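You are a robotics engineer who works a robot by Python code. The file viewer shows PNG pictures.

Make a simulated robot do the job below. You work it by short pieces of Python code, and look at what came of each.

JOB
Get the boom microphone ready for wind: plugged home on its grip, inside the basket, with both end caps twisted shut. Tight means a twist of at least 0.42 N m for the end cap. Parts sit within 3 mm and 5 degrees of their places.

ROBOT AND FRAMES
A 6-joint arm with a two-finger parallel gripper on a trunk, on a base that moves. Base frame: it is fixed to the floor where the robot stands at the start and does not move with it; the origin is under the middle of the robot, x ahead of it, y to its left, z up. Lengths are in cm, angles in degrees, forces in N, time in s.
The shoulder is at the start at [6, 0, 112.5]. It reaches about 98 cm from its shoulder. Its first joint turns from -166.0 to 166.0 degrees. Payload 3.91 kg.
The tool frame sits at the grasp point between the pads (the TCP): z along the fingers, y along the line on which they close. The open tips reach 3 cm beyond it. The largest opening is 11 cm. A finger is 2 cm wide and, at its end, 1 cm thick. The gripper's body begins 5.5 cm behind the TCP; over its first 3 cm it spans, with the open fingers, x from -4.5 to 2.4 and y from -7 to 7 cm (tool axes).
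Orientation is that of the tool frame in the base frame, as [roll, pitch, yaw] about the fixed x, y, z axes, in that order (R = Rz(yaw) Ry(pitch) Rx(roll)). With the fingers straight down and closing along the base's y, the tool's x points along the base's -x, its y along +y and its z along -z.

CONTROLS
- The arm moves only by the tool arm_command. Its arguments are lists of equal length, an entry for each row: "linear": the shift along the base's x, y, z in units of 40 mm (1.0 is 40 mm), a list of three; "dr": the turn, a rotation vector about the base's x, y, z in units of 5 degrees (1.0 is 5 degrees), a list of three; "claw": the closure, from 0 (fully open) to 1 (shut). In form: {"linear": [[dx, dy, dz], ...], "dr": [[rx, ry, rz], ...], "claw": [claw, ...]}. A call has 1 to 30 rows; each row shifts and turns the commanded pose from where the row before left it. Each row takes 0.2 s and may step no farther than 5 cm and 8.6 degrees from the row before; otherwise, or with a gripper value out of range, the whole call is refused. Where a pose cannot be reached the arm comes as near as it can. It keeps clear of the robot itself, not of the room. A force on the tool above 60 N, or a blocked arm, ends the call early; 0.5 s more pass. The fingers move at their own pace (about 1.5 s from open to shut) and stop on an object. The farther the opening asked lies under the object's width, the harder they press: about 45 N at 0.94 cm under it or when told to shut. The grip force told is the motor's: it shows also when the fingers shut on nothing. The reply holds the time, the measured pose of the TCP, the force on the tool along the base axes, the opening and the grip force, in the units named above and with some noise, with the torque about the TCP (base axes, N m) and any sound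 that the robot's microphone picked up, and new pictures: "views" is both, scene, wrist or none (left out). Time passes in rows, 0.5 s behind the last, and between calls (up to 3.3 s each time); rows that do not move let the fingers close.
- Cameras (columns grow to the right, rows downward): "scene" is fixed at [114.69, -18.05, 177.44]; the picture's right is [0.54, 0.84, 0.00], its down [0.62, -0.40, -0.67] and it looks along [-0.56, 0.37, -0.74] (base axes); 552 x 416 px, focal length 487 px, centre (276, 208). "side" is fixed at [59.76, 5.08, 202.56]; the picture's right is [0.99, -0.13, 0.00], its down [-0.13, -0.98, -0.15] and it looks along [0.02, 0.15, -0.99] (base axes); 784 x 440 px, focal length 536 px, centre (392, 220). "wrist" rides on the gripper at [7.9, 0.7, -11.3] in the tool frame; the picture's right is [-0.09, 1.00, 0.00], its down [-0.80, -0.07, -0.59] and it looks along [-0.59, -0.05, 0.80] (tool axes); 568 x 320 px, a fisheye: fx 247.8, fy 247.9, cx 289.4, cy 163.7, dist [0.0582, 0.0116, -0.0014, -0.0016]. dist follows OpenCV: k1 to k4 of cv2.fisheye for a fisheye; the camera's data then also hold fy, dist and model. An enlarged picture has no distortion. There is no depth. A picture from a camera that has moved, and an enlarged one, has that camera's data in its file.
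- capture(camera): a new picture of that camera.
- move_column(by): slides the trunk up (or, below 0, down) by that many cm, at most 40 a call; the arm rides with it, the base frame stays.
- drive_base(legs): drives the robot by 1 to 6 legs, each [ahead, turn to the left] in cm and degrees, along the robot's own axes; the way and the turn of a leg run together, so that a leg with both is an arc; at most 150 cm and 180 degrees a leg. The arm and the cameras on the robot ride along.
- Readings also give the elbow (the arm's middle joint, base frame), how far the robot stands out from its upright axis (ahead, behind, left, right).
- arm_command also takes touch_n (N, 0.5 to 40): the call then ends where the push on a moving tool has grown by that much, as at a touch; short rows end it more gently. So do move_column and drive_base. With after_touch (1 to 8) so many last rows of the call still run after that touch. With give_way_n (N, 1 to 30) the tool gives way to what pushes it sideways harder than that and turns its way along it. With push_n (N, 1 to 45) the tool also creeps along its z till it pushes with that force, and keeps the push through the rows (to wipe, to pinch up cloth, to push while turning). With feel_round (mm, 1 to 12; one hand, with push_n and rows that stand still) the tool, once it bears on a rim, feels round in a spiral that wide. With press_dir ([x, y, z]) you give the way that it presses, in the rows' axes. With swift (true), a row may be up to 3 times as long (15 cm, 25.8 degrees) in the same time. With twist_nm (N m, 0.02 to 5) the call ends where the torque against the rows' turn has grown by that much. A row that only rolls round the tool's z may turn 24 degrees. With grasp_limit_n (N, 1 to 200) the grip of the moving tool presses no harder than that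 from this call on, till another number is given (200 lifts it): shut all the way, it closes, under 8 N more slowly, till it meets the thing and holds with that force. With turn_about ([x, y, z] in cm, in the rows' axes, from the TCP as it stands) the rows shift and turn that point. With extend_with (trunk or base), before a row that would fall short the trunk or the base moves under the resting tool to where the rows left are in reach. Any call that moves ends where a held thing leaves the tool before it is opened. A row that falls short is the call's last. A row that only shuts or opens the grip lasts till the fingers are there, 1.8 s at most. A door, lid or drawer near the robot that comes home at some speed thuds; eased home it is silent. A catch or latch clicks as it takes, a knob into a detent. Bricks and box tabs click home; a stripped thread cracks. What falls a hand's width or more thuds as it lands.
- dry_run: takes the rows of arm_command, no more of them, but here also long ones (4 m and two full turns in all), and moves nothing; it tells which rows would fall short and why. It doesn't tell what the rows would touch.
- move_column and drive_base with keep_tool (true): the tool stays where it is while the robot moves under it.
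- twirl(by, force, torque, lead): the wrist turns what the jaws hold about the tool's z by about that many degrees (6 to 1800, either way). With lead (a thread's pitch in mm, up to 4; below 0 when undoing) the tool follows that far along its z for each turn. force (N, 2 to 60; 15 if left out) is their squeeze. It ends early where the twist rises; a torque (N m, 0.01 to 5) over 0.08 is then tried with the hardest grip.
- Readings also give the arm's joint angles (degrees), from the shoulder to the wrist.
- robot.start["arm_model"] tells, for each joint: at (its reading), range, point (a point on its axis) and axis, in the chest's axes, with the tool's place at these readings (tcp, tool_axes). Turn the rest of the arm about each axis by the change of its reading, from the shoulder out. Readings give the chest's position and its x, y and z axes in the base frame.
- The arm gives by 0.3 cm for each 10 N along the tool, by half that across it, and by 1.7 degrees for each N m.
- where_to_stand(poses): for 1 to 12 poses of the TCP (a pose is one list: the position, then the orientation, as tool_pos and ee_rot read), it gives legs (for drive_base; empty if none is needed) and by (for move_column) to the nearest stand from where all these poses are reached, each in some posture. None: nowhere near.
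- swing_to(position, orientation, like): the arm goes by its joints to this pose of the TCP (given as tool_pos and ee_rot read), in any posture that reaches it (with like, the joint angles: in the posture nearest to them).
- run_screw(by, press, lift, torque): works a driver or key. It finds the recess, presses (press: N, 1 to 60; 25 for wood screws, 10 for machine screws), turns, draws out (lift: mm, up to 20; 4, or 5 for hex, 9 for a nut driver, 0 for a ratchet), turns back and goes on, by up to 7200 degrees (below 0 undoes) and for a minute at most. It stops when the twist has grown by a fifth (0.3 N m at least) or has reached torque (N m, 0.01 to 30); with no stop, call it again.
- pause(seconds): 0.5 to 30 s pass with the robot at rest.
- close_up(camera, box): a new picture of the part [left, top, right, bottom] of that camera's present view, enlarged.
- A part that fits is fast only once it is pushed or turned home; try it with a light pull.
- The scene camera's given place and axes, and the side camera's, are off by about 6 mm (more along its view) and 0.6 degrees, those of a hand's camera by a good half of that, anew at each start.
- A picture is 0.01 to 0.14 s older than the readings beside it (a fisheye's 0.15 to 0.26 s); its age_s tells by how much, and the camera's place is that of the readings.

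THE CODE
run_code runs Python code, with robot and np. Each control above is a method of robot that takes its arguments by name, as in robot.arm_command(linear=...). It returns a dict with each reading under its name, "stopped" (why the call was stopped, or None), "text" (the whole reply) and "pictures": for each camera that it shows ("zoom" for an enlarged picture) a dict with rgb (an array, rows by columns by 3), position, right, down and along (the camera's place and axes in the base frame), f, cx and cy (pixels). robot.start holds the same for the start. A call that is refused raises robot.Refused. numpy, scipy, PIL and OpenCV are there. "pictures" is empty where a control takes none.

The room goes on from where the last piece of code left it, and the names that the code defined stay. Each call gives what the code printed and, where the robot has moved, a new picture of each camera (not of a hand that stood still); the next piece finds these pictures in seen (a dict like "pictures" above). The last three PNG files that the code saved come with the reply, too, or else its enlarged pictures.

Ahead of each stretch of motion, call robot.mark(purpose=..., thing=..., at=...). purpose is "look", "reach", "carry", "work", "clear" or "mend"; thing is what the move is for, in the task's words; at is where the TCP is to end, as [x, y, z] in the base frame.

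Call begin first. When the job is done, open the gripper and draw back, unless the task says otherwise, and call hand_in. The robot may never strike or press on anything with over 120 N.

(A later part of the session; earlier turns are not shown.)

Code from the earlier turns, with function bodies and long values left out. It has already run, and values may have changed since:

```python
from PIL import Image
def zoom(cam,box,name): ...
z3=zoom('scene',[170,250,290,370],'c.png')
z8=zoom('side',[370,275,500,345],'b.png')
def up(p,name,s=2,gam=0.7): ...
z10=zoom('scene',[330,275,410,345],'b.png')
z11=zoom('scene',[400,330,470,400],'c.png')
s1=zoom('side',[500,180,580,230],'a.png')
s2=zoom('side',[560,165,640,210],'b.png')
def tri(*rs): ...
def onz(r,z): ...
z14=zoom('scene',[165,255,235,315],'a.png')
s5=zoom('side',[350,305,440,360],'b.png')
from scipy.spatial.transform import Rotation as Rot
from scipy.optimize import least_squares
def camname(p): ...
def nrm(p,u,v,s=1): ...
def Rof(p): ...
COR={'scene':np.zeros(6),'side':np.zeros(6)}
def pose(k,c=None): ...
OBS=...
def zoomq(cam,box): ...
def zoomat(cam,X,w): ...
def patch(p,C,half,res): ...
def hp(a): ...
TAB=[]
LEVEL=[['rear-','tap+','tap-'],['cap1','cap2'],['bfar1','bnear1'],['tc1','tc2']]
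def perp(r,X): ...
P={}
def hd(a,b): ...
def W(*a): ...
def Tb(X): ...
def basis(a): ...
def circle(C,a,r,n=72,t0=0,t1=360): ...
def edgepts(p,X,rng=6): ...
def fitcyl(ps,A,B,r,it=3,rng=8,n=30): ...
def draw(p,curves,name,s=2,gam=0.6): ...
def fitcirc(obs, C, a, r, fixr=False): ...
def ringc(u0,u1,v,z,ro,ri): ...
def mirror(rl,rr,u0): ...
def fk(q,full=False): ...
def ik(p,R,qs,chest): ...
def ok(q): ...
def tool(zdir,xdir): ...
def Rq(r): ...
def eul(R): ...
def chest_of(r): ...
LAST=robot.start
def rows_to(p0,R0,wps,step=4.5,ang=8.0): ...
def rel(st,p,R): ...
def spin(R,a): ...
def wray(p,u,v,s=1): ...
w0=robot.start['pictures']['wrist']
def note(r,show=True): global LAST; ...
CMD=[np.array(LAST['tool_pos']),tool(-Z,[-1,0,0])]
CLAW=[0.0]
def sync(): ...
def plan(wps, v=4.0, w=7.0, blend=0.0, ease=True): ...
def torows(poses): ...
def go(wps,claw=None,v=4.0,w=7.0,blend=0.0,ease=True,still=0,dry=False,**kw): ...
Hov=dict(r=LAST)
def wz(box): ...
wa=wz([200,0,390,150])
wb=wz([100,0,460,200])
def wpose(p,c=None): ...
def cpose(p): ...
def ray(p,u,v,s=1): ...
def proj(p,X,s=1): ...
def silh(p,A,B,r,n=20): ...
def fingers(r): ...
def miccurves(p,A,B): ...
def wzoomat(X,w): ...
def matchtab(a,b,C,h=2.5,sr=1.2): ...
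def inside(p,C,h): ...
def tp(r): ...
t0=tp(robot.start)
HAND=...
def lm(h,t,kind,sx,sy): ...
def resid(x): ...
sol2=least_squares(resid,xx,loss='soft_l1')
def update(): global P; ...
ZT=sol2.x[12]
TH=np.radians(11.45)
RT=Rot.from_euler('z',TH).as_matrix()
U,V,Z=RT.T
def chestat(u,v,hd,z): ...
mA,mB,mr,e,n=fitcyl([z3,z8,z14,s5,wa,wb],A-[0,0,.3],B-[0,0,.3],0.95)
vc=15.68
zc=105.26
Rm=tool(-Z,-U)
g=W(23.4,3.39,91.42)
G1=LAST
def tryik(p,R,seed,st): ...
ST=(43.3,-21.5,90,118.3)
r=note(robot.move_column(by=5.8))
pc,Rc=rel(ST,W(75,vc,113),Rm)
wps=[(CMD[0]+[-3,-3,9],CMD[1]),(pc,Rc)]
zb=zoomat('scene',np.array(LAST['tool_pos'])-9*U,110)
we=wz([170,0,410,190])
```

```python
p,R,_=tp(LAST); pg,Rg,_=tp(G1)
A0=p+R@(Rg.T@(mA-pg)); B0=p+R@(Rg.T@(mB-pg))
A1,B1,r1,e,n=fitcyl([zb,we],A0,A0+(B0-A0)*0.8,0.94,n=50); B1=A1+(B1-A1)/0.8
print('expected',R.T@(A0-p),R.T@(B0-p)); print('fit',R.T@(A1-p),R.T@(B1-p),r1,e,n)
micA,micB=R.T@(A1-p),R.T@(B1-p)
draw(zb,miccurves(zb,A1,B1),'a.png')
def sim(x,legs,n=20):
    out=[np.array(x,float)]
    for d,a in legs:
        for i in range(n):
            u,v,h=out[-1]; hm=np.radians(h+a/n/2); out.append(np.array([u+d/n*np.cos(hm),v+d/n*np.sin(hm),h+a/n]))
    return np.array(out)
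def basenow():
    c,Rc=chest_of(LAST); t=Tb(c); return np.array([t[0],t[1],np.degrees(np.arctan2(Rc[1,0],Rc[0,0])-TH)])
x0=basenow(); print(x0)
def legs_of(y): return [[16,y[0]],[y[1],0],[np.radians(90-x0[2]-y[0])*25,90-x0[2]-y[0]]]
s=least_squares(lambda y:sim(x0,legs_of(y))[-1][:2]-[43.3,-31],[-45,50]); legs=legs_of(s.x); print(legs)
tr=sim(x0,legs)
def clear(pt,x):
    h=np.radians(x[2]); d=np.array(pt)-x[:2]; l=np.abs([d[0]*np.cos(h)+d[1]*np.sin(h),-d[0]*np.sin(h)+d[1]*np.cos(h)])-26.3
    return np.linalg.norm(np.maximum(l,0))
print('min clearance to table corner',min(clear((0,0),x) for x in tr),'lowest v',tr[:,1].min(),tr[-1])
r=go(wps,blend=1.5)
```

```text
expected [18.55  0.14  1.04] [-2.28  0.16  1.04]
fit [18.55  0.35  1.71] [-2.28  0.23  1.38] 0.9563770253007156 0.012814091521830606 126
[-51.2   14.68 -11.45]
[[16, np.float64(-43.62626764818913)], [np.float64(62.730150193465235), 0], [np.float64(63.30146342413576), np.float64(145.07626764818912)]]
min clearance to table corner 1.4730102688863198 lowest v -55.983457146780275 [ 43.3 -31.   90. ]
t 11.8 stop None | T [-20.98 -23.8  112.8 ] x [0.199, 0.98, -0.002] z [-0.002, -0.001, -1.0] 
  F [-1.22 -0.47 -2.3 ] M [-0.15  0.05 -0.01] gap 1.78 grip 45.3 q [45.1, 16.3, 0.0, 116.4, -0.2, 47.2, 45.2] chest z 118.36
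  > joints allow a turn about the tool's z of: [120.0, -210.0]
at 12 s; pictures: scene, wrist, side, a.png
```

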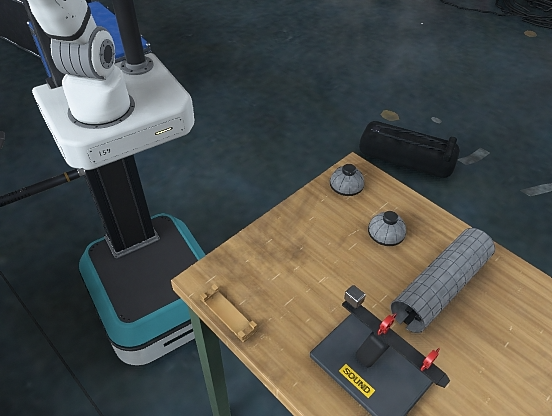

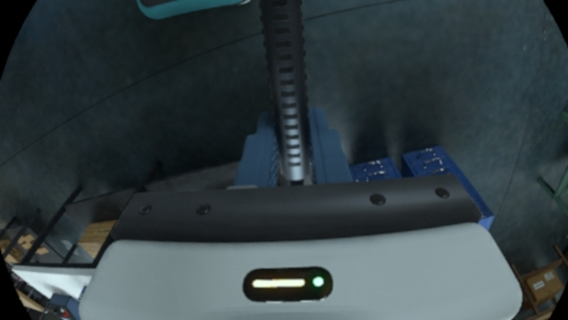

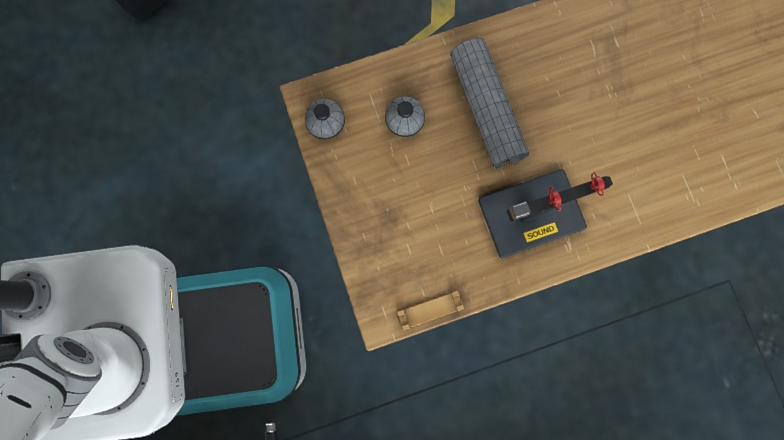

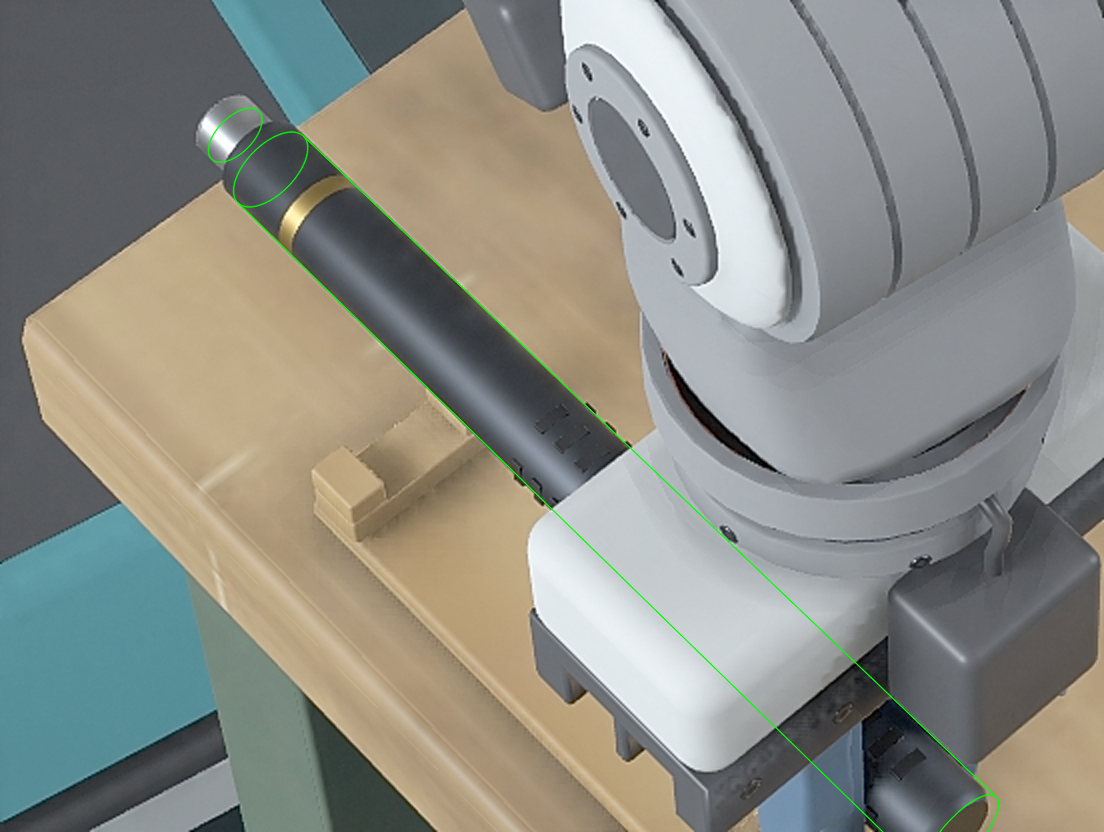

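```python
for d1,rad,vend in [(4,25,-31),(8,28,-33),(4,30,-31),(2,32,-30),(8,33,-30),(5,36,-28),(10,38,-27)]:
    def legs_of(y): return [[d1,y[0]],[y[1],0],[np.radians(90-x0[2]-y[0])*rad,90-x0[2]-y[0]]]
    s=least_squares(lambda y:sim(x0,legs_of(y))[-1][:2]-[43.3,vend],[-45,50]); legs=legs_of(s.x); tr=sim(x0,legs)
    c=[min(clear(p,x) for p in ((2.5,2.5),(7,2.5))) for x in tr]
    print(d1,rad,vend,np.round(legs,1).tolist(),'leg clear',round(min(c),1),tr[np.argmin(c)],'lowest',round(tr[:,1].min(),1))
for q in [(400,175),(445,160),(355,165),(395,160),(403,155),(440,148),(245,163),(85,185)]:
    print(q,Tb(onz(wray(seen['wrist'],*q),0)))
```

```text
4 25 -31 [[4.0, -40.4], [75.2, 0.0], [61.9, 141.8]] leg clear 7.0 [-38.57   0.8  -51.81] lowest -56.0
8 28 -33 [[8.0, -46.5], [68.5, 0.0], [72.3, 148.0]] leg clear 9.7 [-41.17   4.44 -57.99] lowest -61.0
4 30 -31 [[4.0, -47.4], [68.9, 0.0], [78.0, 148.9]] leg clear 11.8 [-40.9    0.65 -58.87] lowest -61.0
2 32 -30 [[2.0, -49.4], [67.7, 0.0], [84.3, 150.9]] leg clear 11.8 [ 43.3 -30.   90. ] lowest -62.0
8 33 -30 [[8.0, -53.2], [59.8, 0.0], [89.1, 154.7]] leg clear 11.8 [ 43.3 -30.   90. ] lowest -63.0
5 36 -28 [[5.0, -56.6], [57.2, 0.0], [99.3, 158.1]] leg clear 10.8 [ 43.3 -28.   90. ] lowest -64.0
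10 38 -27 [[10.0, -62.7], [47.4, 0.0], [108.9, 164.2]] leg clear 10.5 [ 43.3 -27.   90. ] lowest -65.0
(400, 175) [  24.64 -135.28    0.  ]
(445, 160) [  58.7  -132.07    0.  ]
(355, 165) [  -5.31 -117.38    0.  ]
(395, 160) [  21.34 -121.13   -0.  ]
(403, 155) [  26.95 -118.64    0.  ]
(440, 148) [  53.77 -120.46    0.  ]
(245, 163) [-71.67 -95.95   0.  ]
(85, 185) [-215.07  -76.9    -0.  ]
at 12 s; pictures: none, as the robot has not moved
```

```python
for q in [(57,163),(88,190)]:
    o,d=wray(w0,*q); t=(-115.6-Tb(o)[1])/(d@V); hgt=Tb(o+t*d); print('chest top',hgt)
assert hgt[2]<100
d1,rad,vend=4,30,-31
s=least_squares(lambda y:sim(x0,legs_of(y))[-1][:2]-[43.3,vend],[-45,50]); legs=np.round(legs_of(s.x),1).tolist()
r=note(robot.drive_base(legs=legs)); sync(); print(basenow(), r['robot x, y, heading'], r['stands out'])
```

```text
chest top [  -0.35 -115.6    70.89]
chest top [  18.45 -115.6    67.23]
t 25.2 stop None | T [ 79.67  10.63 112.89] x [-0.999, -0.041, -0.002] z [0.002, 0.004, -1.0] 
  F [ 0.35 -0.79 -2.2 ] M [ 0.03 -0.13  0.01] gap 1.78 grip 45.1 q [45.1, 16.0, 0.0, 116.7, 0.1, 47.1, 45.0] chest z 118.35
  > cut short: leg 3
[ 49.84 -28.03  92.45] [107.72, -21.83, 103.7] [43.3, 26.0, 26.3, 37.4]
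at 25 s; pictures: scene, wrist, side
```

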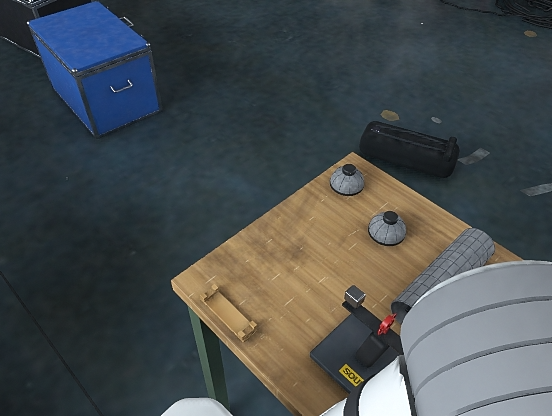

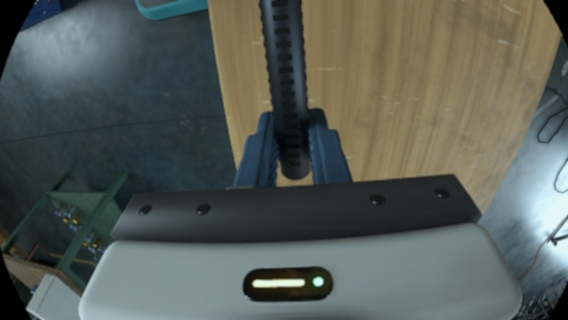

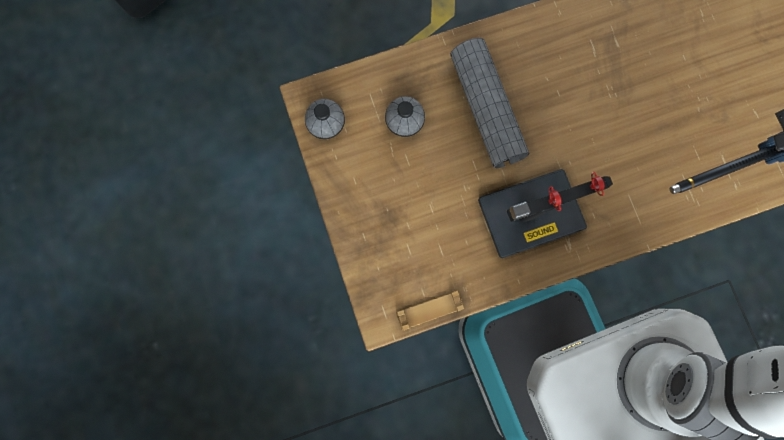

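```python
p,R,_=tp(LAST)
sa=zoomat('side',p+R@np.array([14,0,1.2]),110); sb=zoomat('side',p+R@np.array([2,0,1.2]),110)
wf=wz([110,0,470,200]); wg=wz([170,0,410,190])
Ae,Be=p+R@np.array([18.55,0.05,1.04]),p+R@np.array([-2.28,0.0,1.04])
draw(sa,miccurves(sa,Ae,Be),'a.png'); draw(wf,miccurves(wf,Ae,Be)+fingers(LAST),'b.png'); draw(sb,miccurves(sb,Ae,Be)+fingers(LAST),'c.png')
```

```text
at 25 s; pictures: a.png, b.png, c.png
```

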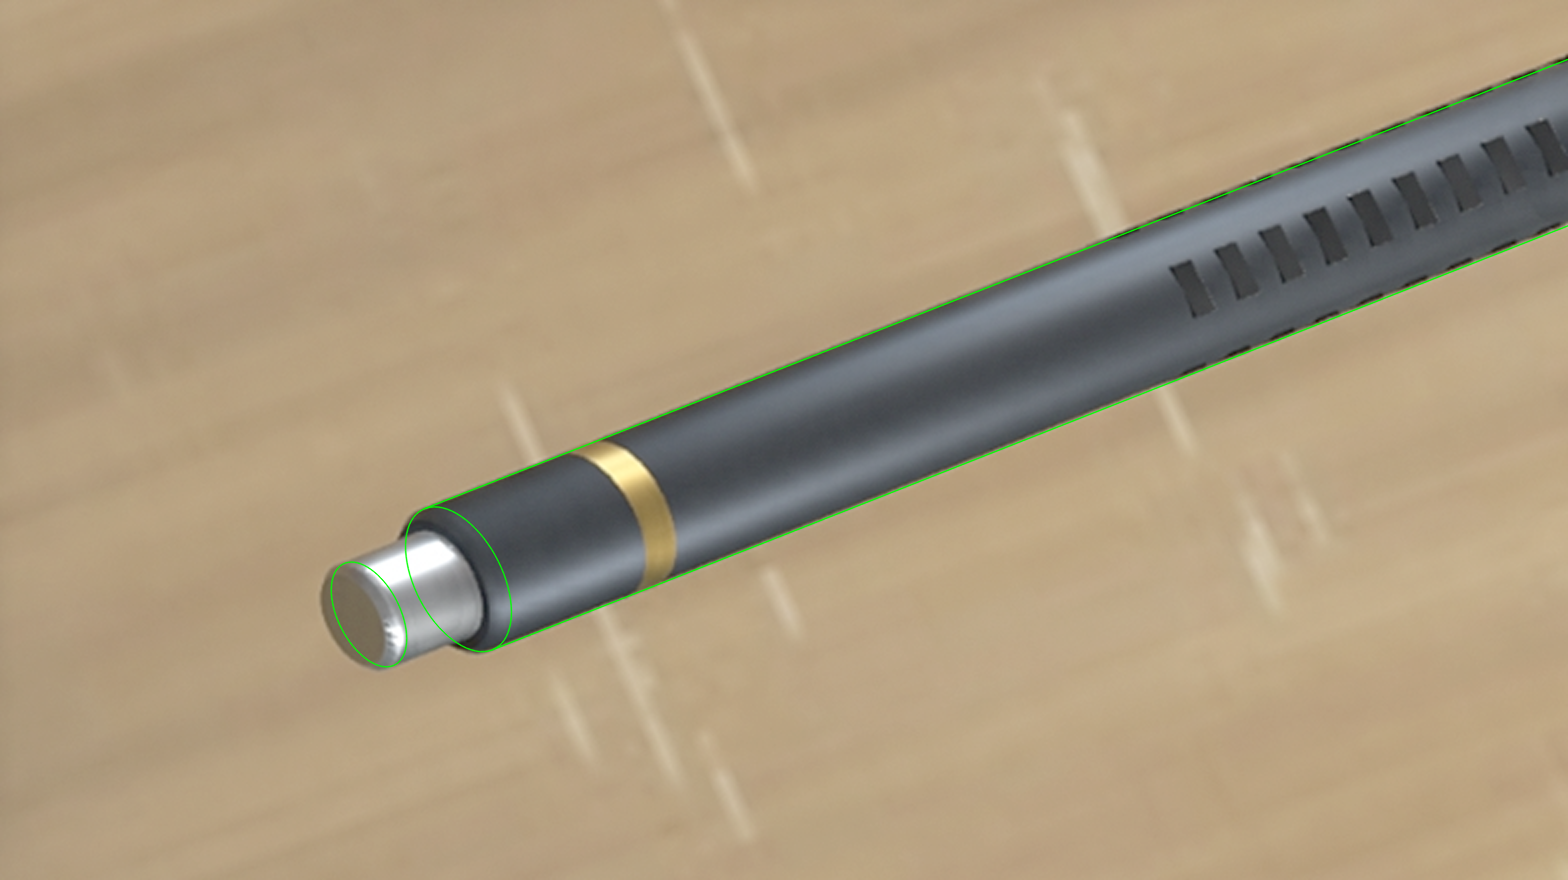

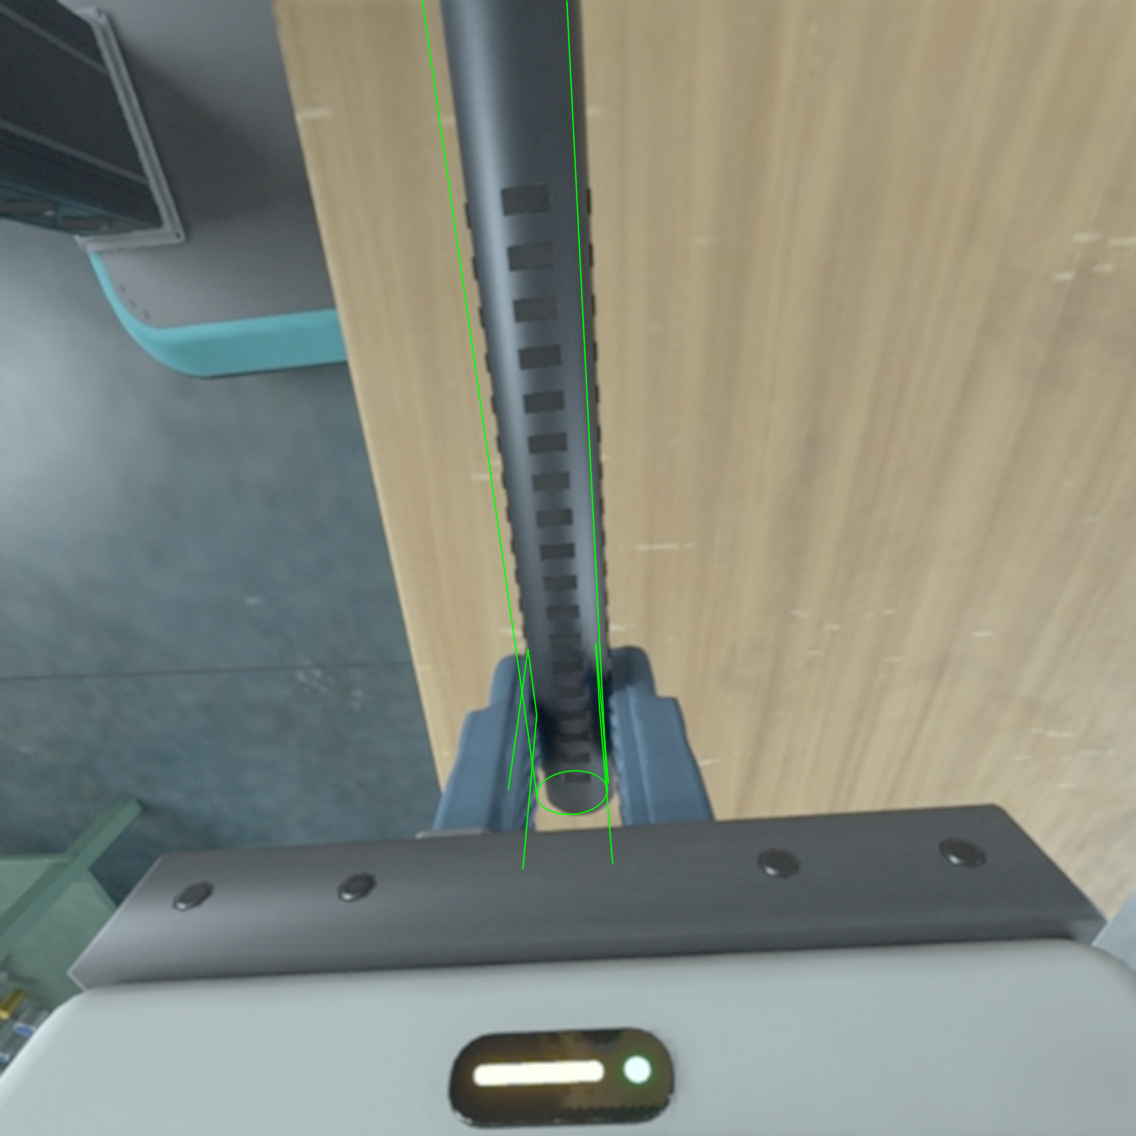

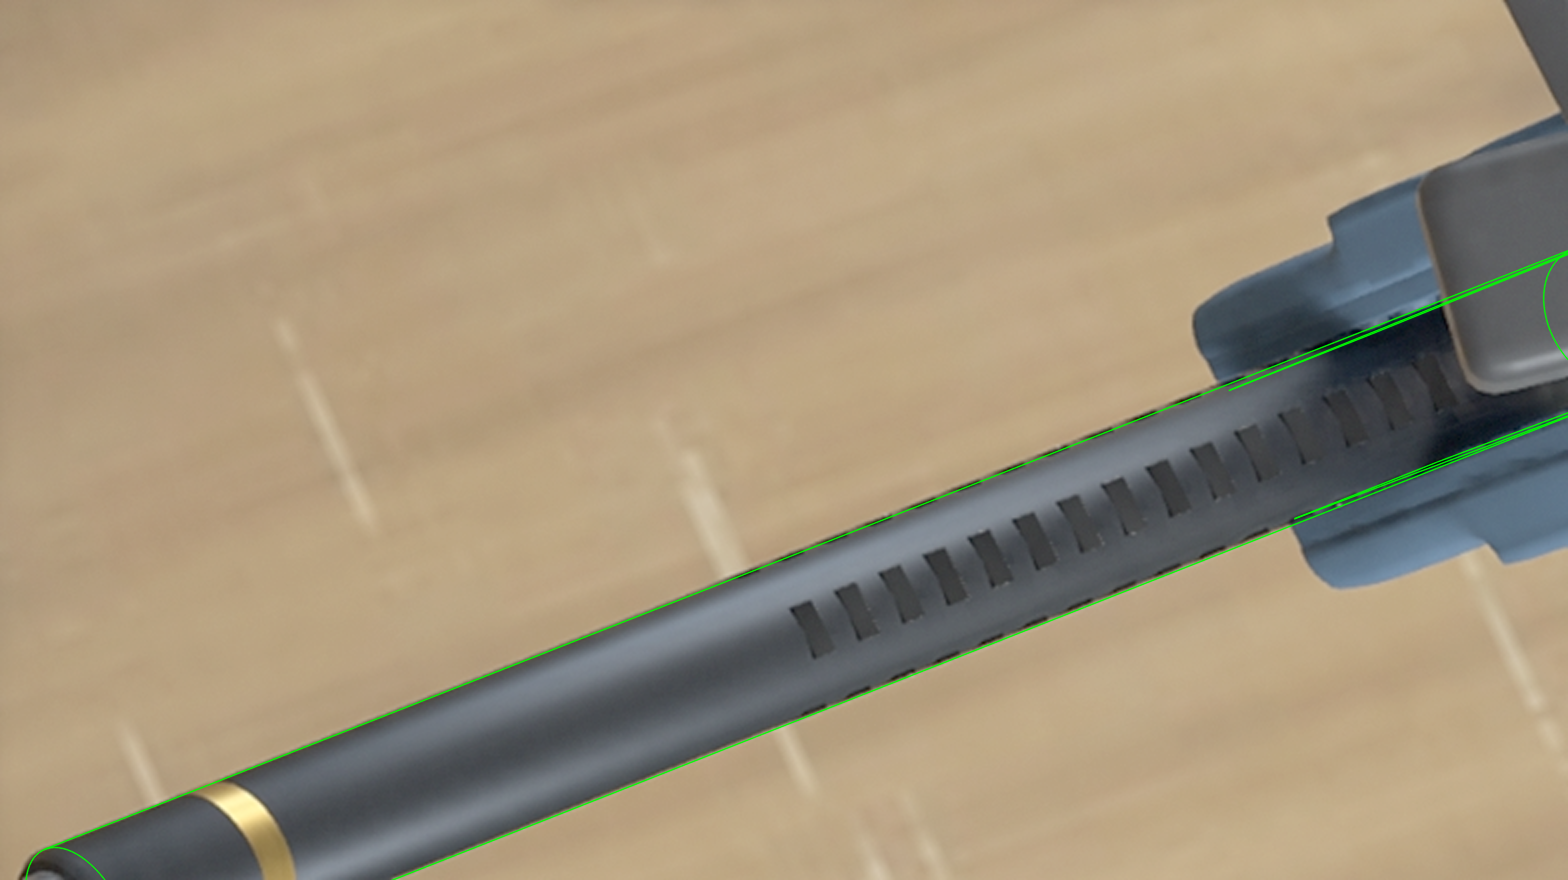

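```python
cs=[robot.capture(camera='wrist') for i in range(6)]
print(cs[0].keys())
for c in cs:
    pw=c['pictures']['wrist']; print(c.get('tool_pos'),c.get('ee_rot'),np.round(pw['position'],3).tolist(),np.round(pw['along'],4).tolist(),np.round(pw['right'],4).tolist())
print(LAST['tool_pos'],LAST['ee_rot'],wf['position'].tolist(),wg['position'].tolist())
for r_,pw in ((robot.start,w0),(Hov['r'],wb),(LAST,wf)):
    p_,R_,_=tp(r_); print(R_.T@(pw['position']-p_), np.degrees(Rot.from_matrix(R_.T@Rof(pw)).as_rotvec()))
```

```text
dict_keys(['stopped', 'text', 'taken', 'pictures'])
None None [121.34, 20.76, 124.13] [0.5875, 0.0934, -0.8039] [-0.1522, 0.9884, 0.0036]
None None [121.34, 20.76, 124.13] [0.5875, 0.0934, -0.8039] [-0.1522, 0.9884, 0.0036]
None None [121.34, 20.76, 124.13] [0.5875, 0.0934, -0.8039] [-0.1522, 0.9884, 0.0036]
None None [121.34, 20.76, 124.13] [0.5875, 0.0934, -0.8039] [-0.1522, 0.9884, 0.0036]
None None [121.34, 20.76, 124.13] [0.5875, 0.0934, -0.8039] [-0.1522, 0.9884, 0.0036]
None None [121.34, 20.76, 124.13] [0.5875, 0.0934, -0.8039] [-0.1522, 0.9884, 0.0036]
[129.21, 22.03, 112.89] [179.8, 0.1, -166.2] [121.34, 20.76, 124.13] [121.34, 20.76, 124.13]
[  7.88   0.53 -11.32] [-27.55 -30.41  91.33]
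[  8.04   0.46 -11.31] [-27.58 -30.05  91.64]
[  7.93   0.68 -11.25] [-27.56 -30.1   91.51]
at 25 s; pictures: none, as the robot has not moved
```

```python
MP=np.array([7.92,0.68,-11.3]); 
MR=Rot.from_matrix([Rq(r_).T@Rof(pw) for r_,pw in ((robot.start,w0),(Hov['r'],wb),(LAST,wf))]).mean().as_matrix()
print(np.round(MR.T,3))
def tw(pw,gap=None):
    R=Rof(pw)@MR.T; return np.array(pw['position'])-R@MP,R,gap
def tnow(): return tw(robot.capture(camera='wrist')['pictures']['wrist'],LAST['finger_gap'])
def show(t): 
    R=RT.T@t[1]; print('  cam-derived T',Tb(t[0]),'x',np.round(R[:,0],4).tolist(),'z',np.round(R[:,2],4).tolist())
for pw in (w0,wb,we,wf): t=tw(pw); print(t[0]); show(t)
print('cmd at grasp',Tb(g),'+5.82')
wh=wz([330,0,500,140]); wi=wz([420,0,560,140])
for uvv in [(70,22),(76,22),(82,22),(70,30),(76,30),(82,30),(72,40),(80,40),(66,26),(66,36)]:
    C=W(*uvv,ZT); b=zoomat('side',C,130)
    for a in (wh,wi,wf):
        if inside(a,C,2.6) and inside(b,C,3.7):
            mx,d,ob=matchtab(a,b,C); print(uvv,round(mx,2),d)
            if mx>0.75: TAB.append(ob)
            break
```

```text
[[-0.09  1.    0.  ]
 [-0.8  -0.07 -0.59]
 [-0.59 -0.05  0.8 ]]
[ 45.97 -16.93 122.81]
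  cam-derived T [ -9.65 -11.03 122.81] x [-0.98, 0.1988, -0.0007] z [0.0004, -0.0016, -1.0]
[75.42  3.24 98.91]
  cam-derived T [23.23  2.89 98.91] x [-1.0, 0.0008, 0.0015] z [-0.0015, -0.0011, -1.0]
[75.57  3.66 96.93]
  cam-derived T [23.45  3.28 96.93] x [-1.0, 0.0021, -0.002] z [0.002, -0.0017, -1.0]
[129.19  22.04 112.83]
  cam-derived T [ 79.65  10.64 112.83] x [-0.9992, -0.0412, -0.0008] z [0.0006, 0.0044, -1.0]
cmd at grasp [23.4   3.39 91.42] +5.82
(70, 22) 0.92 [-0.3 -0.1]
(76, 22) 0.89 [-0.3  -0.05]
(82, 22) 0.91 [-0.3  -0.05]
(70, 30) 0.97 [-0.35 -0.1 ]
(76, 30) 0.92 [-0.3  -0.05]
(82, 30) 0.91 [-0.35 -0.05]
(72, 40) 0.94 [-0.4 -0.1]
(80, 40) 0.94 [-0.35 -0.05]
(66, 26) 0.87 [-0.35 -0.15]
(66, 36) 0.87 [-0.4  -0.15]
at 25 s; pictures: 106_zoom.png, 107_zoom.png, 108_zoom.png
```

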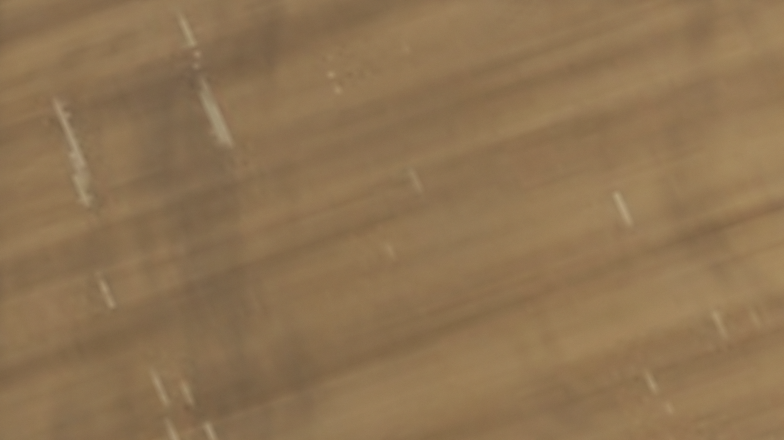

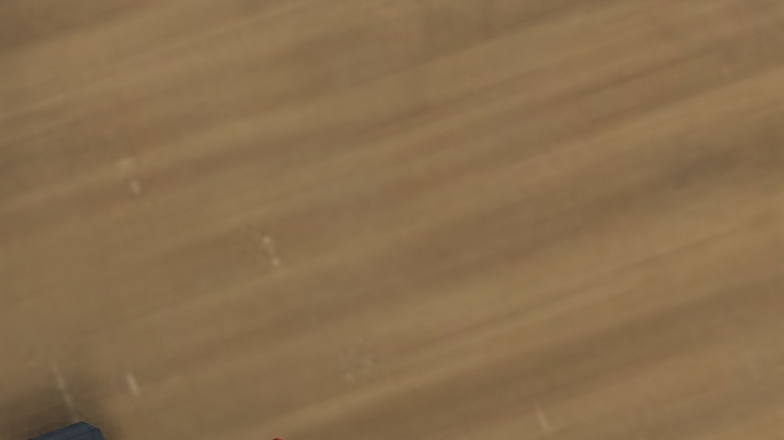

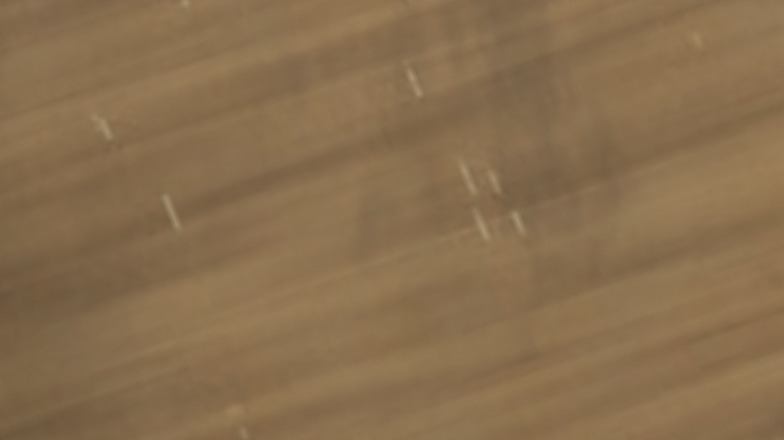

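```python
SHOTS=[dict(r=robot.start,w=w0),dict(r=Hov['r'],w=wb),dict(r=LAST,w=wf)]
for s_ in SHOTS: s_['d']=np.zeros(6)
def shot_of(p):
    for s_ in SHOTS:
        if np.abs(np.array(p['position'])-s_['w']['position']).max()<1e-6: return s_
def tmean(s_):
    if 'm' not in s_:
        a=tp(s_['r']); b=tw(s_['w']); s_['m']=((a[0]+b[0])/2,Rot.from_matrix([a[1],b[1]]).mean().as_matrix(),a[2])
    return s_['m']
def ttrue(s_):
    p,R,g=tmean(s_); return p+s_['d'][:3],Rot.from_rotvec(np.radians(s_['d'][3:])).as_matrix()@R,g
def wpose(p,c=None):
    c=COR['wrist'] if c is None else c; s_=shot_of(p)
    if s_ is None: o,R=np.array(p['position']),Rof(p)
    else: t,Rt,_=ttrue(s_); o,R=t+Rt@MP,Rt@MR
    return o+R@c[:3], R@Rot.from_rotvec(np.radians(c[3:])).as_matrix()
def newshot():
    s_=dict(r=LAST,w=robot.capture(camera='wrist')['pictures']['wrist'],d=np.zeros(6)); 
    if shot_of(s_['w']): return shot_of(s_['w'])
    SHOTS.append(s_); return s_
HAND2=[(0 if t is t0 else 1,kind,sx,sy,o) for t,kind,sx,sy,o in HAND]
HAND2+=[(2,'s2',1,-1,(wf,192,896,2)),(2,'s1',1,-1,(wf,356,887,2)),(2,'s1',1,1,(wf,778,863,2)),(2,'s2',1,1,(wf,962,853,2))]
def resid(x):
    COR['scene']=x[:6];COR['side']=x[6:12];COR['wrist']=x[13:19];h=x[19:26]
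    r=[x[:6]/[.4,.4,.8,.4,.4,.4],x[6:12]/[.4,.4,.8,.4,.4,.4],x[13:19]/[.25,.25,.45,.25,.25,.25],(h-[2.3,2.9,5.2,-6.5,0.95,3,0.05])/[.2,1,1,.5,.15,.1,.08]]
    for i,s_ in enumerate(BSH): s_['d']=x[26+6*i:32+6*i]; r.append(s_['d']/[.07,.07,.06,.1,.1,.1])
    cache={}
    def ry(p,u,v,s=1):
        k=(p['position'][0],p['position'][1])
        if k not in cache: cache[k]=cpose(p)
        o,R=cache[k]; d=R@np.array([(u/s-p['cx'])/p['f'],(v/s-p['cy'])/p['f'],1]); return o,d/np.linalg.norm(d)
    P={}
    for k,v in OBS.items():
        rs=[ry(*o) for o in v];X,_=tri(*rs);P[k]=X
        for q in rs:r.append(perp(q,X)/0.05)
    for v in TAB:
        rs=[ry(*o) for o in v];X=np.mean([onz(q,x[12]) for q in rs],0)
        r.append(perp(rs[0],X)/0.025)
    for L in LEVEL:
        z=np.array([P[k][2] for k in L]);r.append((z-z.mean())/0.08)
    for i,kind,sx,sy,o in HAND2:r.append(perp(ry(*o),lm(h,ttrue(SHOTS[i]),kind,sx,sy))/(0.05 if kind=='p' else 0.03))
    return np.concatenate(r)
BSH=list(SHOTS)
sol3=least_squares(resid,np.r_[sol2.x,np.zeros(18)],loss='soft_l1');resid(sol3.x)
print(sol3.x,sol3.cost);print(np.sqrt(np.diag(np.linalg.inv(sol3.jac.T@sol3.jac))))
update()
for k in P: print(k,Tb(P[k]))
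```

```text
[-0.05  0.01 -0.52 -0.2   0.33 -0.75 -0.15  0.17 -0.21 -0.01 -0.05  0.15 87.81 -0.13  0.44  0.51  0.01 -0.18 -0.31  2.3   2.52  4.59 -6.35  0.95
  3.01  0.1  -0.01 -0.    0.02  0.01 -0.01 -0.01  0.07  0.01 -0.02 -0.03 -0.03 -0.09 -0.03 -0.   -0.   -0.01  0.01  0.11] 19.173054706011044
[0.17 0.16 0.16 0.08 0.1  0.07 0.26 0.24 0.2  0.13 0.12 0.08 0.15 0.02 0.09 0.11 0.17 0.13 0.11 0.05 0.01 0.02 0.12 0.06 0.1  0.02 0.07 0.06 0.06
 0.09 0.1  0.1  0.07 0.05 0.06 0.09 0.1  0.11 0.08 0.07 0.05 0.09 0.1  0.13]
rear- [ 34.07  14.4  102.49]
tip+ [ 55.1   16.34 102.43]
tip- [ 55.13  14.76 102.3 ]
tap+ [ 53.94  16.74 102.56]
tap- [ 53.9   14.36 102.51]
slotL [40.97 27.26 88.  ]
slotR [42.26 27.28 87.89]
tc1 [-0.06 -0.07 87.86]
tc2 [ 0.04 61.16 87.85]
scr1 [ 5.85  0.01 87.83]
cap1 [ 6.95 50.27 93.84]
cap2 [23.87 45.08 93.56]
blk [ 9.5   1.36 89.81]
bfar1 [41.6  54.21 95.75]
bnear1 [41.61 27.42 95.55]
at 25 s; pictures: none, as the robot has not moved
```

```python
ZT=sol3.x[12]
TH=np.radians(11.36); O=np.r_[P['tc1'][:2],0]; RT=Rot.from_euler('z',TH).as_matrix(); U,V,Z=RT.T
for k in ('rear-','tap-','tap+','tip+','tip-','tc2','cap1','cap2'): print(k,Tb(P[k]))
def fitcircs(items,x0,it=3,rng=5):
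    # items: function x -> list of (picture, centre, axis, radius, t0, t1)
    x=np.array(x0,float)
    for k in range(it):
        obs=[[ray(p,*q) for q in edgepts(p,circle(C,a,r,30,t0_,t1_),rng if k==0 else 3)] for p,C,a,r,t0_,t1_ in items(x)]
        def res(x):
            out=[]
            for (p,C,a,r,t0_,t1_),rs in zip(items(x),obs):
                if not rs: continue
                pts=circle(C,a,r,400,t0_-15,t1_+15)
                for o,d in rs:
                    n=np.cross(pts-o,d); i=np.argmin((n*n).sum(1)); i=min(max(i,1),398); t=np.cross(pts[i+1]-pts[i-1],d); out.append((pts[i]-o)@t/np.linalg.norm(t))
            return np.array(out)
        s=least_squares(res,x,loss='cauchy',f_scale=0.02,diff_step=None); x=s.x
    return x,np.median(abs(s.fun)),len(s.fun)
for n,(zz,ss,pl,pr,ql,qr) in dict(r1=(z10,s1,(858,466),(655,700),(980,120),(1135,527)),r2=(z11,s2,(601,221),(397,475),(668,141),(847,585))).items():
    a,_=tri(ray(zz,*pl,2),ray(ss,*ql,2)); b,_=tri(ray(zz,*pr,2),ray(ss,*qr,2)); print(n,Tb((a+b)/2))
vc=15.70;zc=105.2
cur=ringc(42.15,43.15,vc,zc,1.34,1.18)+ringc(50.68,51.68,vc,zc,1.34,1.18)+[circle(W(37.12,vc,zc),U,0.78)]
draw(z10,cur,'a.png');draw(s2,cur,'b.png')
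p,R,_=ttrue(SHOTS[2])
Ae,Be=p+R@np.array([18.55,0.05,1.1]),p+R@np.array([-2.28,0.0,1.04])
A1,B1,r1,e,n=fitcyl([sa,sb,wf,wg],Ae,Ae+(Be-Ae)*0.8,0.95,n=50); B1=A1+(B1-A1)/0.8
print('fit',R.T@(A1-p),R.T@(B1-p),r1,e,n)
draw(sa,miccurves(sa,Ae,Be),'c.png')
```

```text
rear- [ 34.11  14.52 102.49]
tap- [ 53.94  14.52 102.51]
tap+ [ 53.98  16.9  102.56]
tip+ [ 55.14  16.5  102.43]
tip- [ 55.17  14.92 102.3 ]
tc2 [ 0.   61.23 87.85]
cap1 [ 6.94 50.35 93.84]
cap2 [23.87 45.19 93.56]
r1 [ 42.7   15.7  105.18]
r2 [ 51.22  15.66 105.31]
fit [18.55 -0.08  2.5 ] [-2.28 -0.16  2.19] 0.9632087863143367 0.005984604899014423 229
at 25 s; pictures: a.png, b.png, c.png
```

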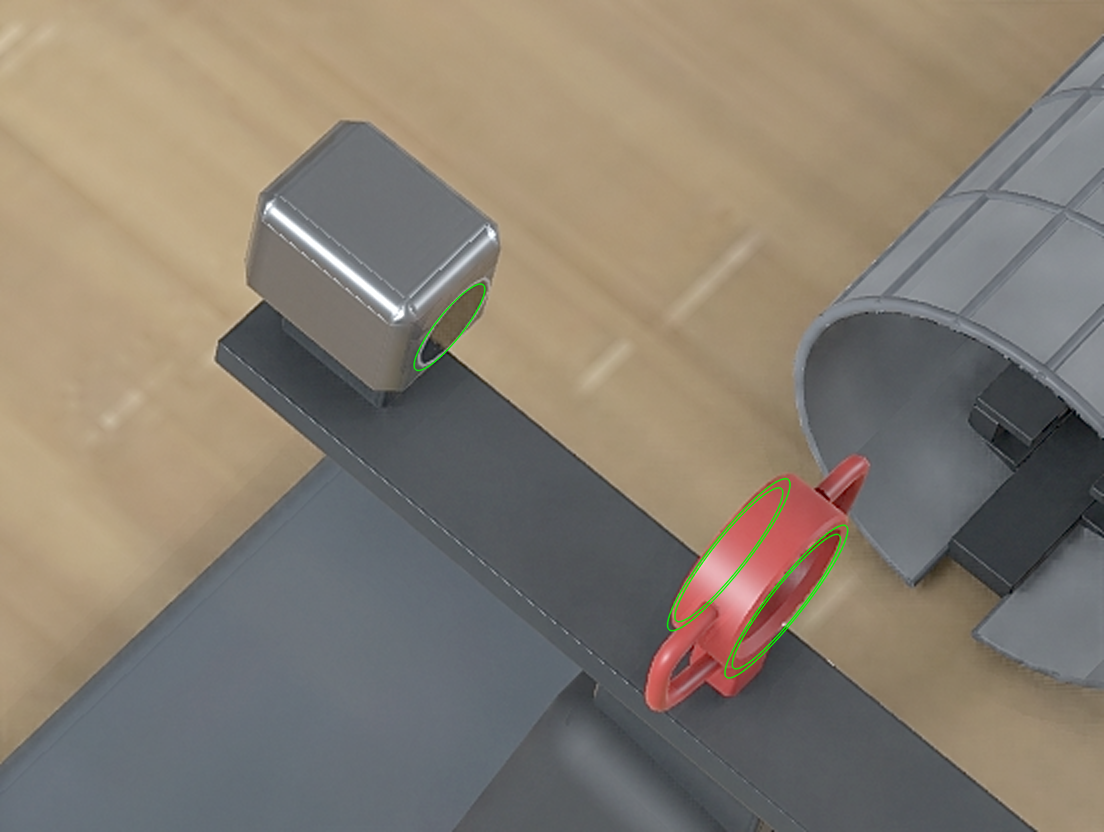

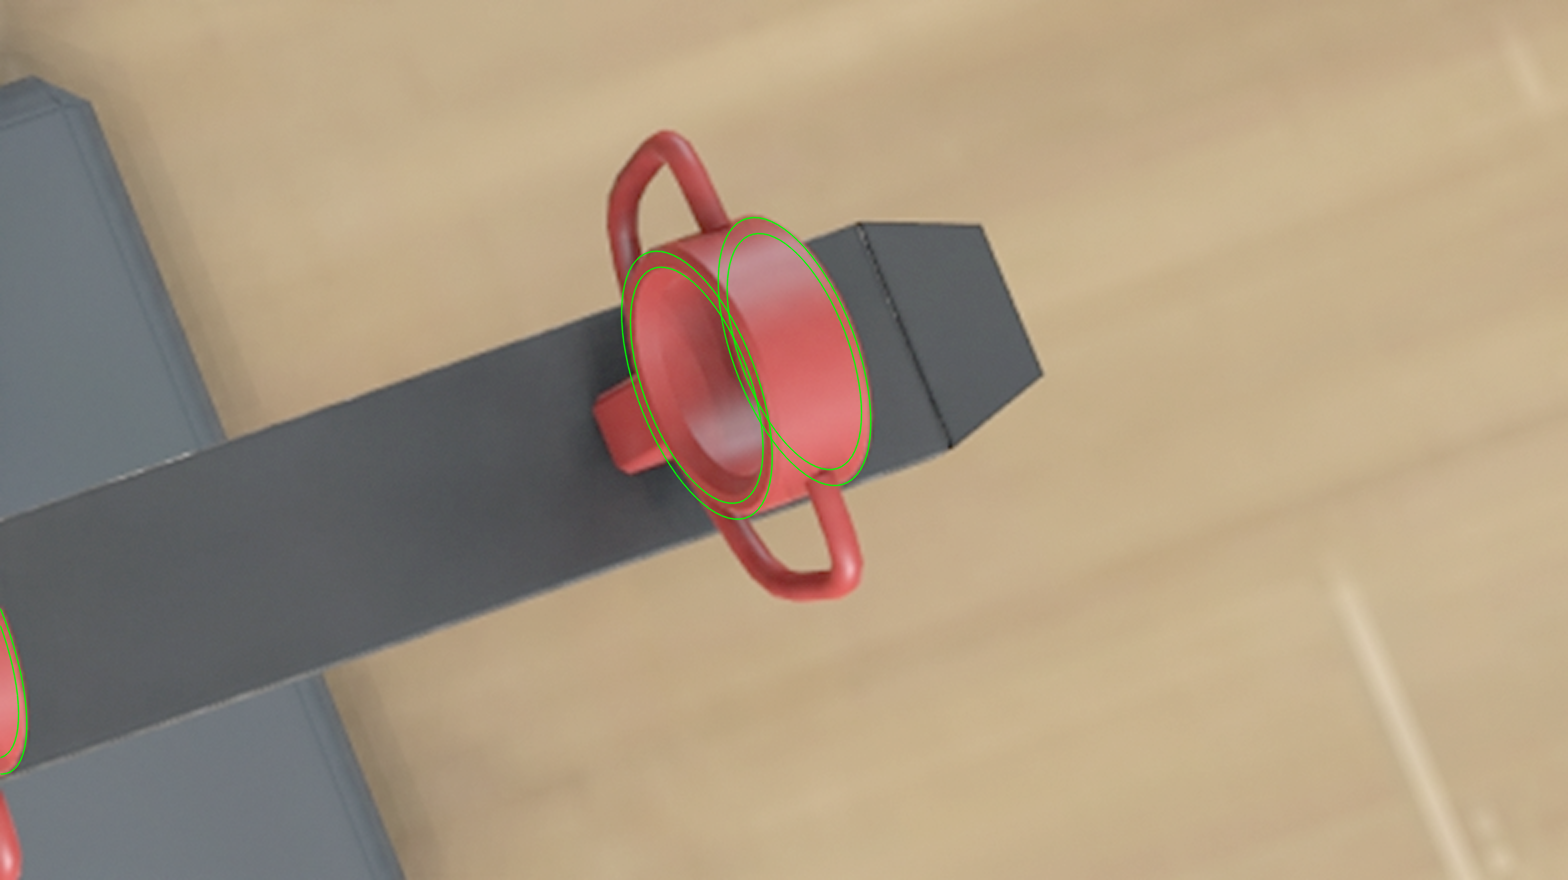

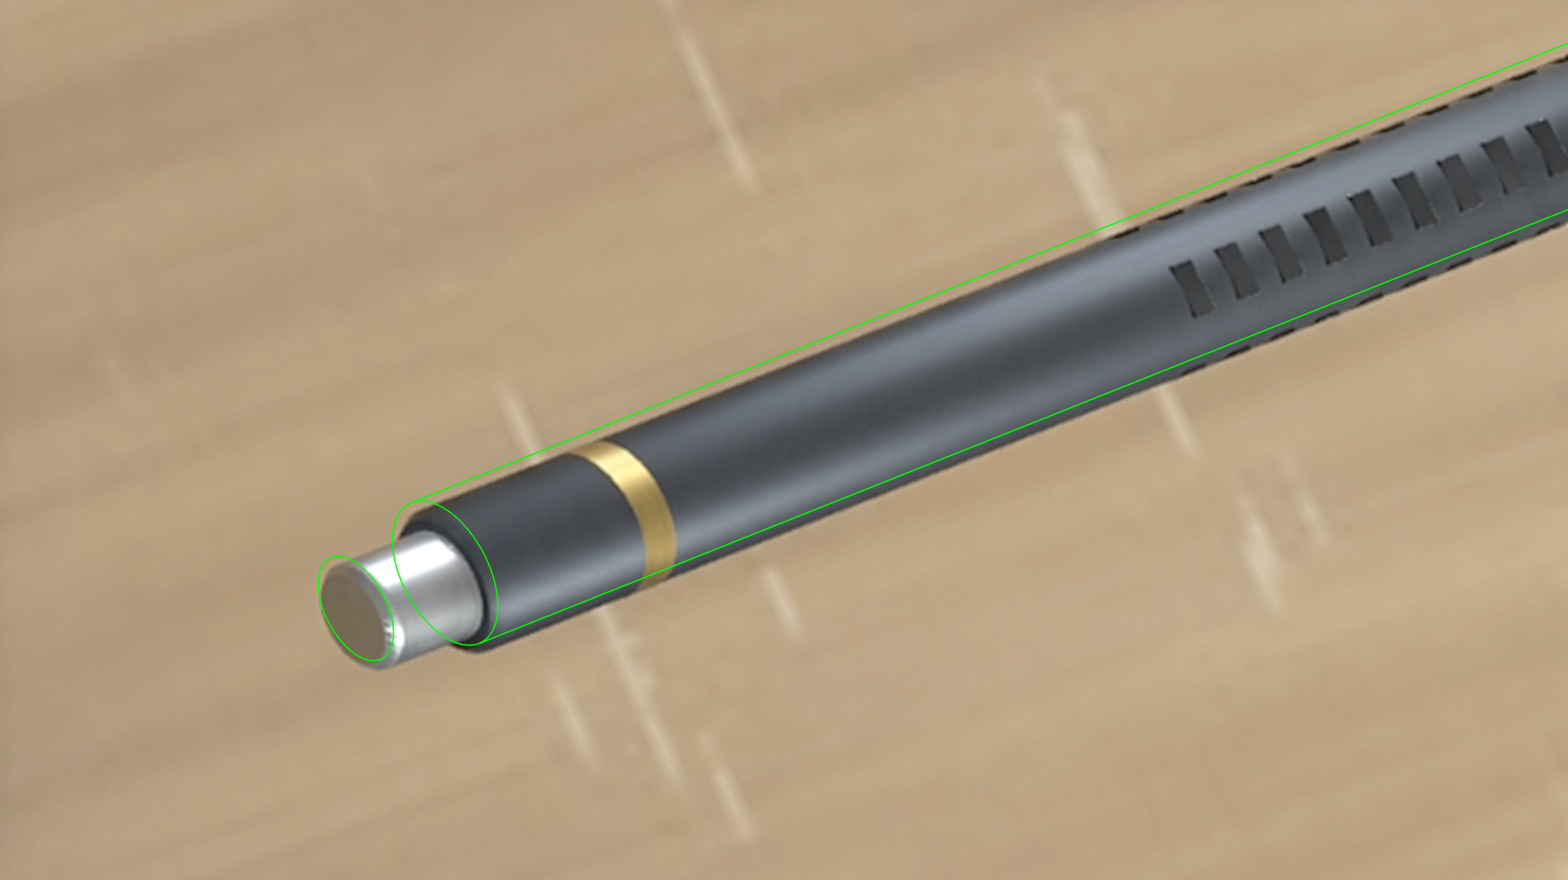

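```python
A,_=tri(ray(z14,514,324,2),ray(s5,631,344,2)); B,_=tri(ray(z3,393,327),ray(z8,668,121))
mA,mB,mr,e,n=fitcyl([z3,z8,z14,s5,wa,wb],A-[0,0,.3],B-[0,0,.3],0.95); print('mic',Tb(mA),Tb(mB),mr,e,n)
sl_a=[(519,65),(523,129),(527,190),(532,249),(536,305),(540,358),(543,409),(547,459),(551,506),(554,551),(557,595),(560,637),(563,677),(566,716),(569,753),(571,789),(573,824)]
sl_e=[(507,35),(515,121),(522,201),(529,276),(536,346),(541,410),(546,470),(551,526),(556,579),(560,629),(565,676),(569,719),(573,760),(575,798),(578,835),(583,870),(585,904)]
ztop=(mA[2]+mB[2])/2+0.99
Sa=np.array([Tb(onz(ray(wa,*q,2),ztop)) for q in sl_a]); print(Sa[[0,8,16]],np.diff(Sa[:,0]).mean())
print('side',Tb(onz(ray(z8,709,457,2),ztop)),Tb(onz(ray(z8,1273,259,2),ztop)))
def hray(p,u,v,s=2):
    # ray in the tool frame
    c=COR['wrist']; o=MP+MR@c[:3]; R=MR@Rot.from_rotvec(np.radians(c[3:])).as_matrix()
    Rz=MR.T@(tw(p)[1].T@Rof(p)); n=nrm(p,u,v,s); d=R@np.array([n[0],n[1],1]); return o,d/np.linalg.norm(d)
def fitslots(p,qs,us):
    def res(x): return np.concatenate([perp(hray(p,*q),np.array([x[0]-u_,x[1]+x[3]*(23.4-u_),x[2]+x[4]*(23.4-u_)-0.99])) for q,u_ in zip(qs,us)])
    s=least_squares(res,[23.5,0,1.05,0,0]); return s.x,np.abs(s.fun).max(),np.sqrt(np.diag(np.linalg.inv(s.jac.T@s.jac)))*0.01
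us=np.polyval(np.polyfit(np.arange(17),Sa[:,0],1),np.arange(-1,17))
x,e,sd_=fitslots(we,sl_e,us[1:]); print(np.round(x,4).tolist(),e,sd_)
sl_f=[(526,198),(531,256),(535,309),(540,357),(544,401),(547,443),(551,482),(554,517),(557,551),(560,583),(563,612)]
x,e,sd_=fitslots(wf,sl_f,us); print(np.round(x,4).tolist(),e,sd_)
print('diff we/wg',np.abs(we['rgb'][100:400,250:300].astype(float)-wg['rgb'][100:400,250:300]).mean())
Image.fromarray(np.hstack([we['rgb'][:,180:380],wg['rgb'][:,180:380]])).resize((800,1136)).save('a.png')
```

```text
mic [ 4.99  3.37 90.12] [25.85  3.4  90.1 ] 0.9423664196634922 0.013205879848932622 239
[[15.08  3.39 91.1 ]
 [19.88  3.4  91.1 ]
 [24.68  3.39 91.1 ]] 0.5994487000734456
side [14.42  3.41 91.1 ] [24.65  3.41 91.1 ]
[23.5351, -0.0009, 1.1708, 0.0015, -0.0061] 0.015240318115379592 [0.   0.   0.01 0.   0.  ]
[23.542, -0.0017, 1.2197, 0.0017, -0.0086] 0.009341886312157453 [0.   0.01 0.06 0.   0.01]
diff we/wg 5.661044444444444
at 25 s; pictures: a.png
```

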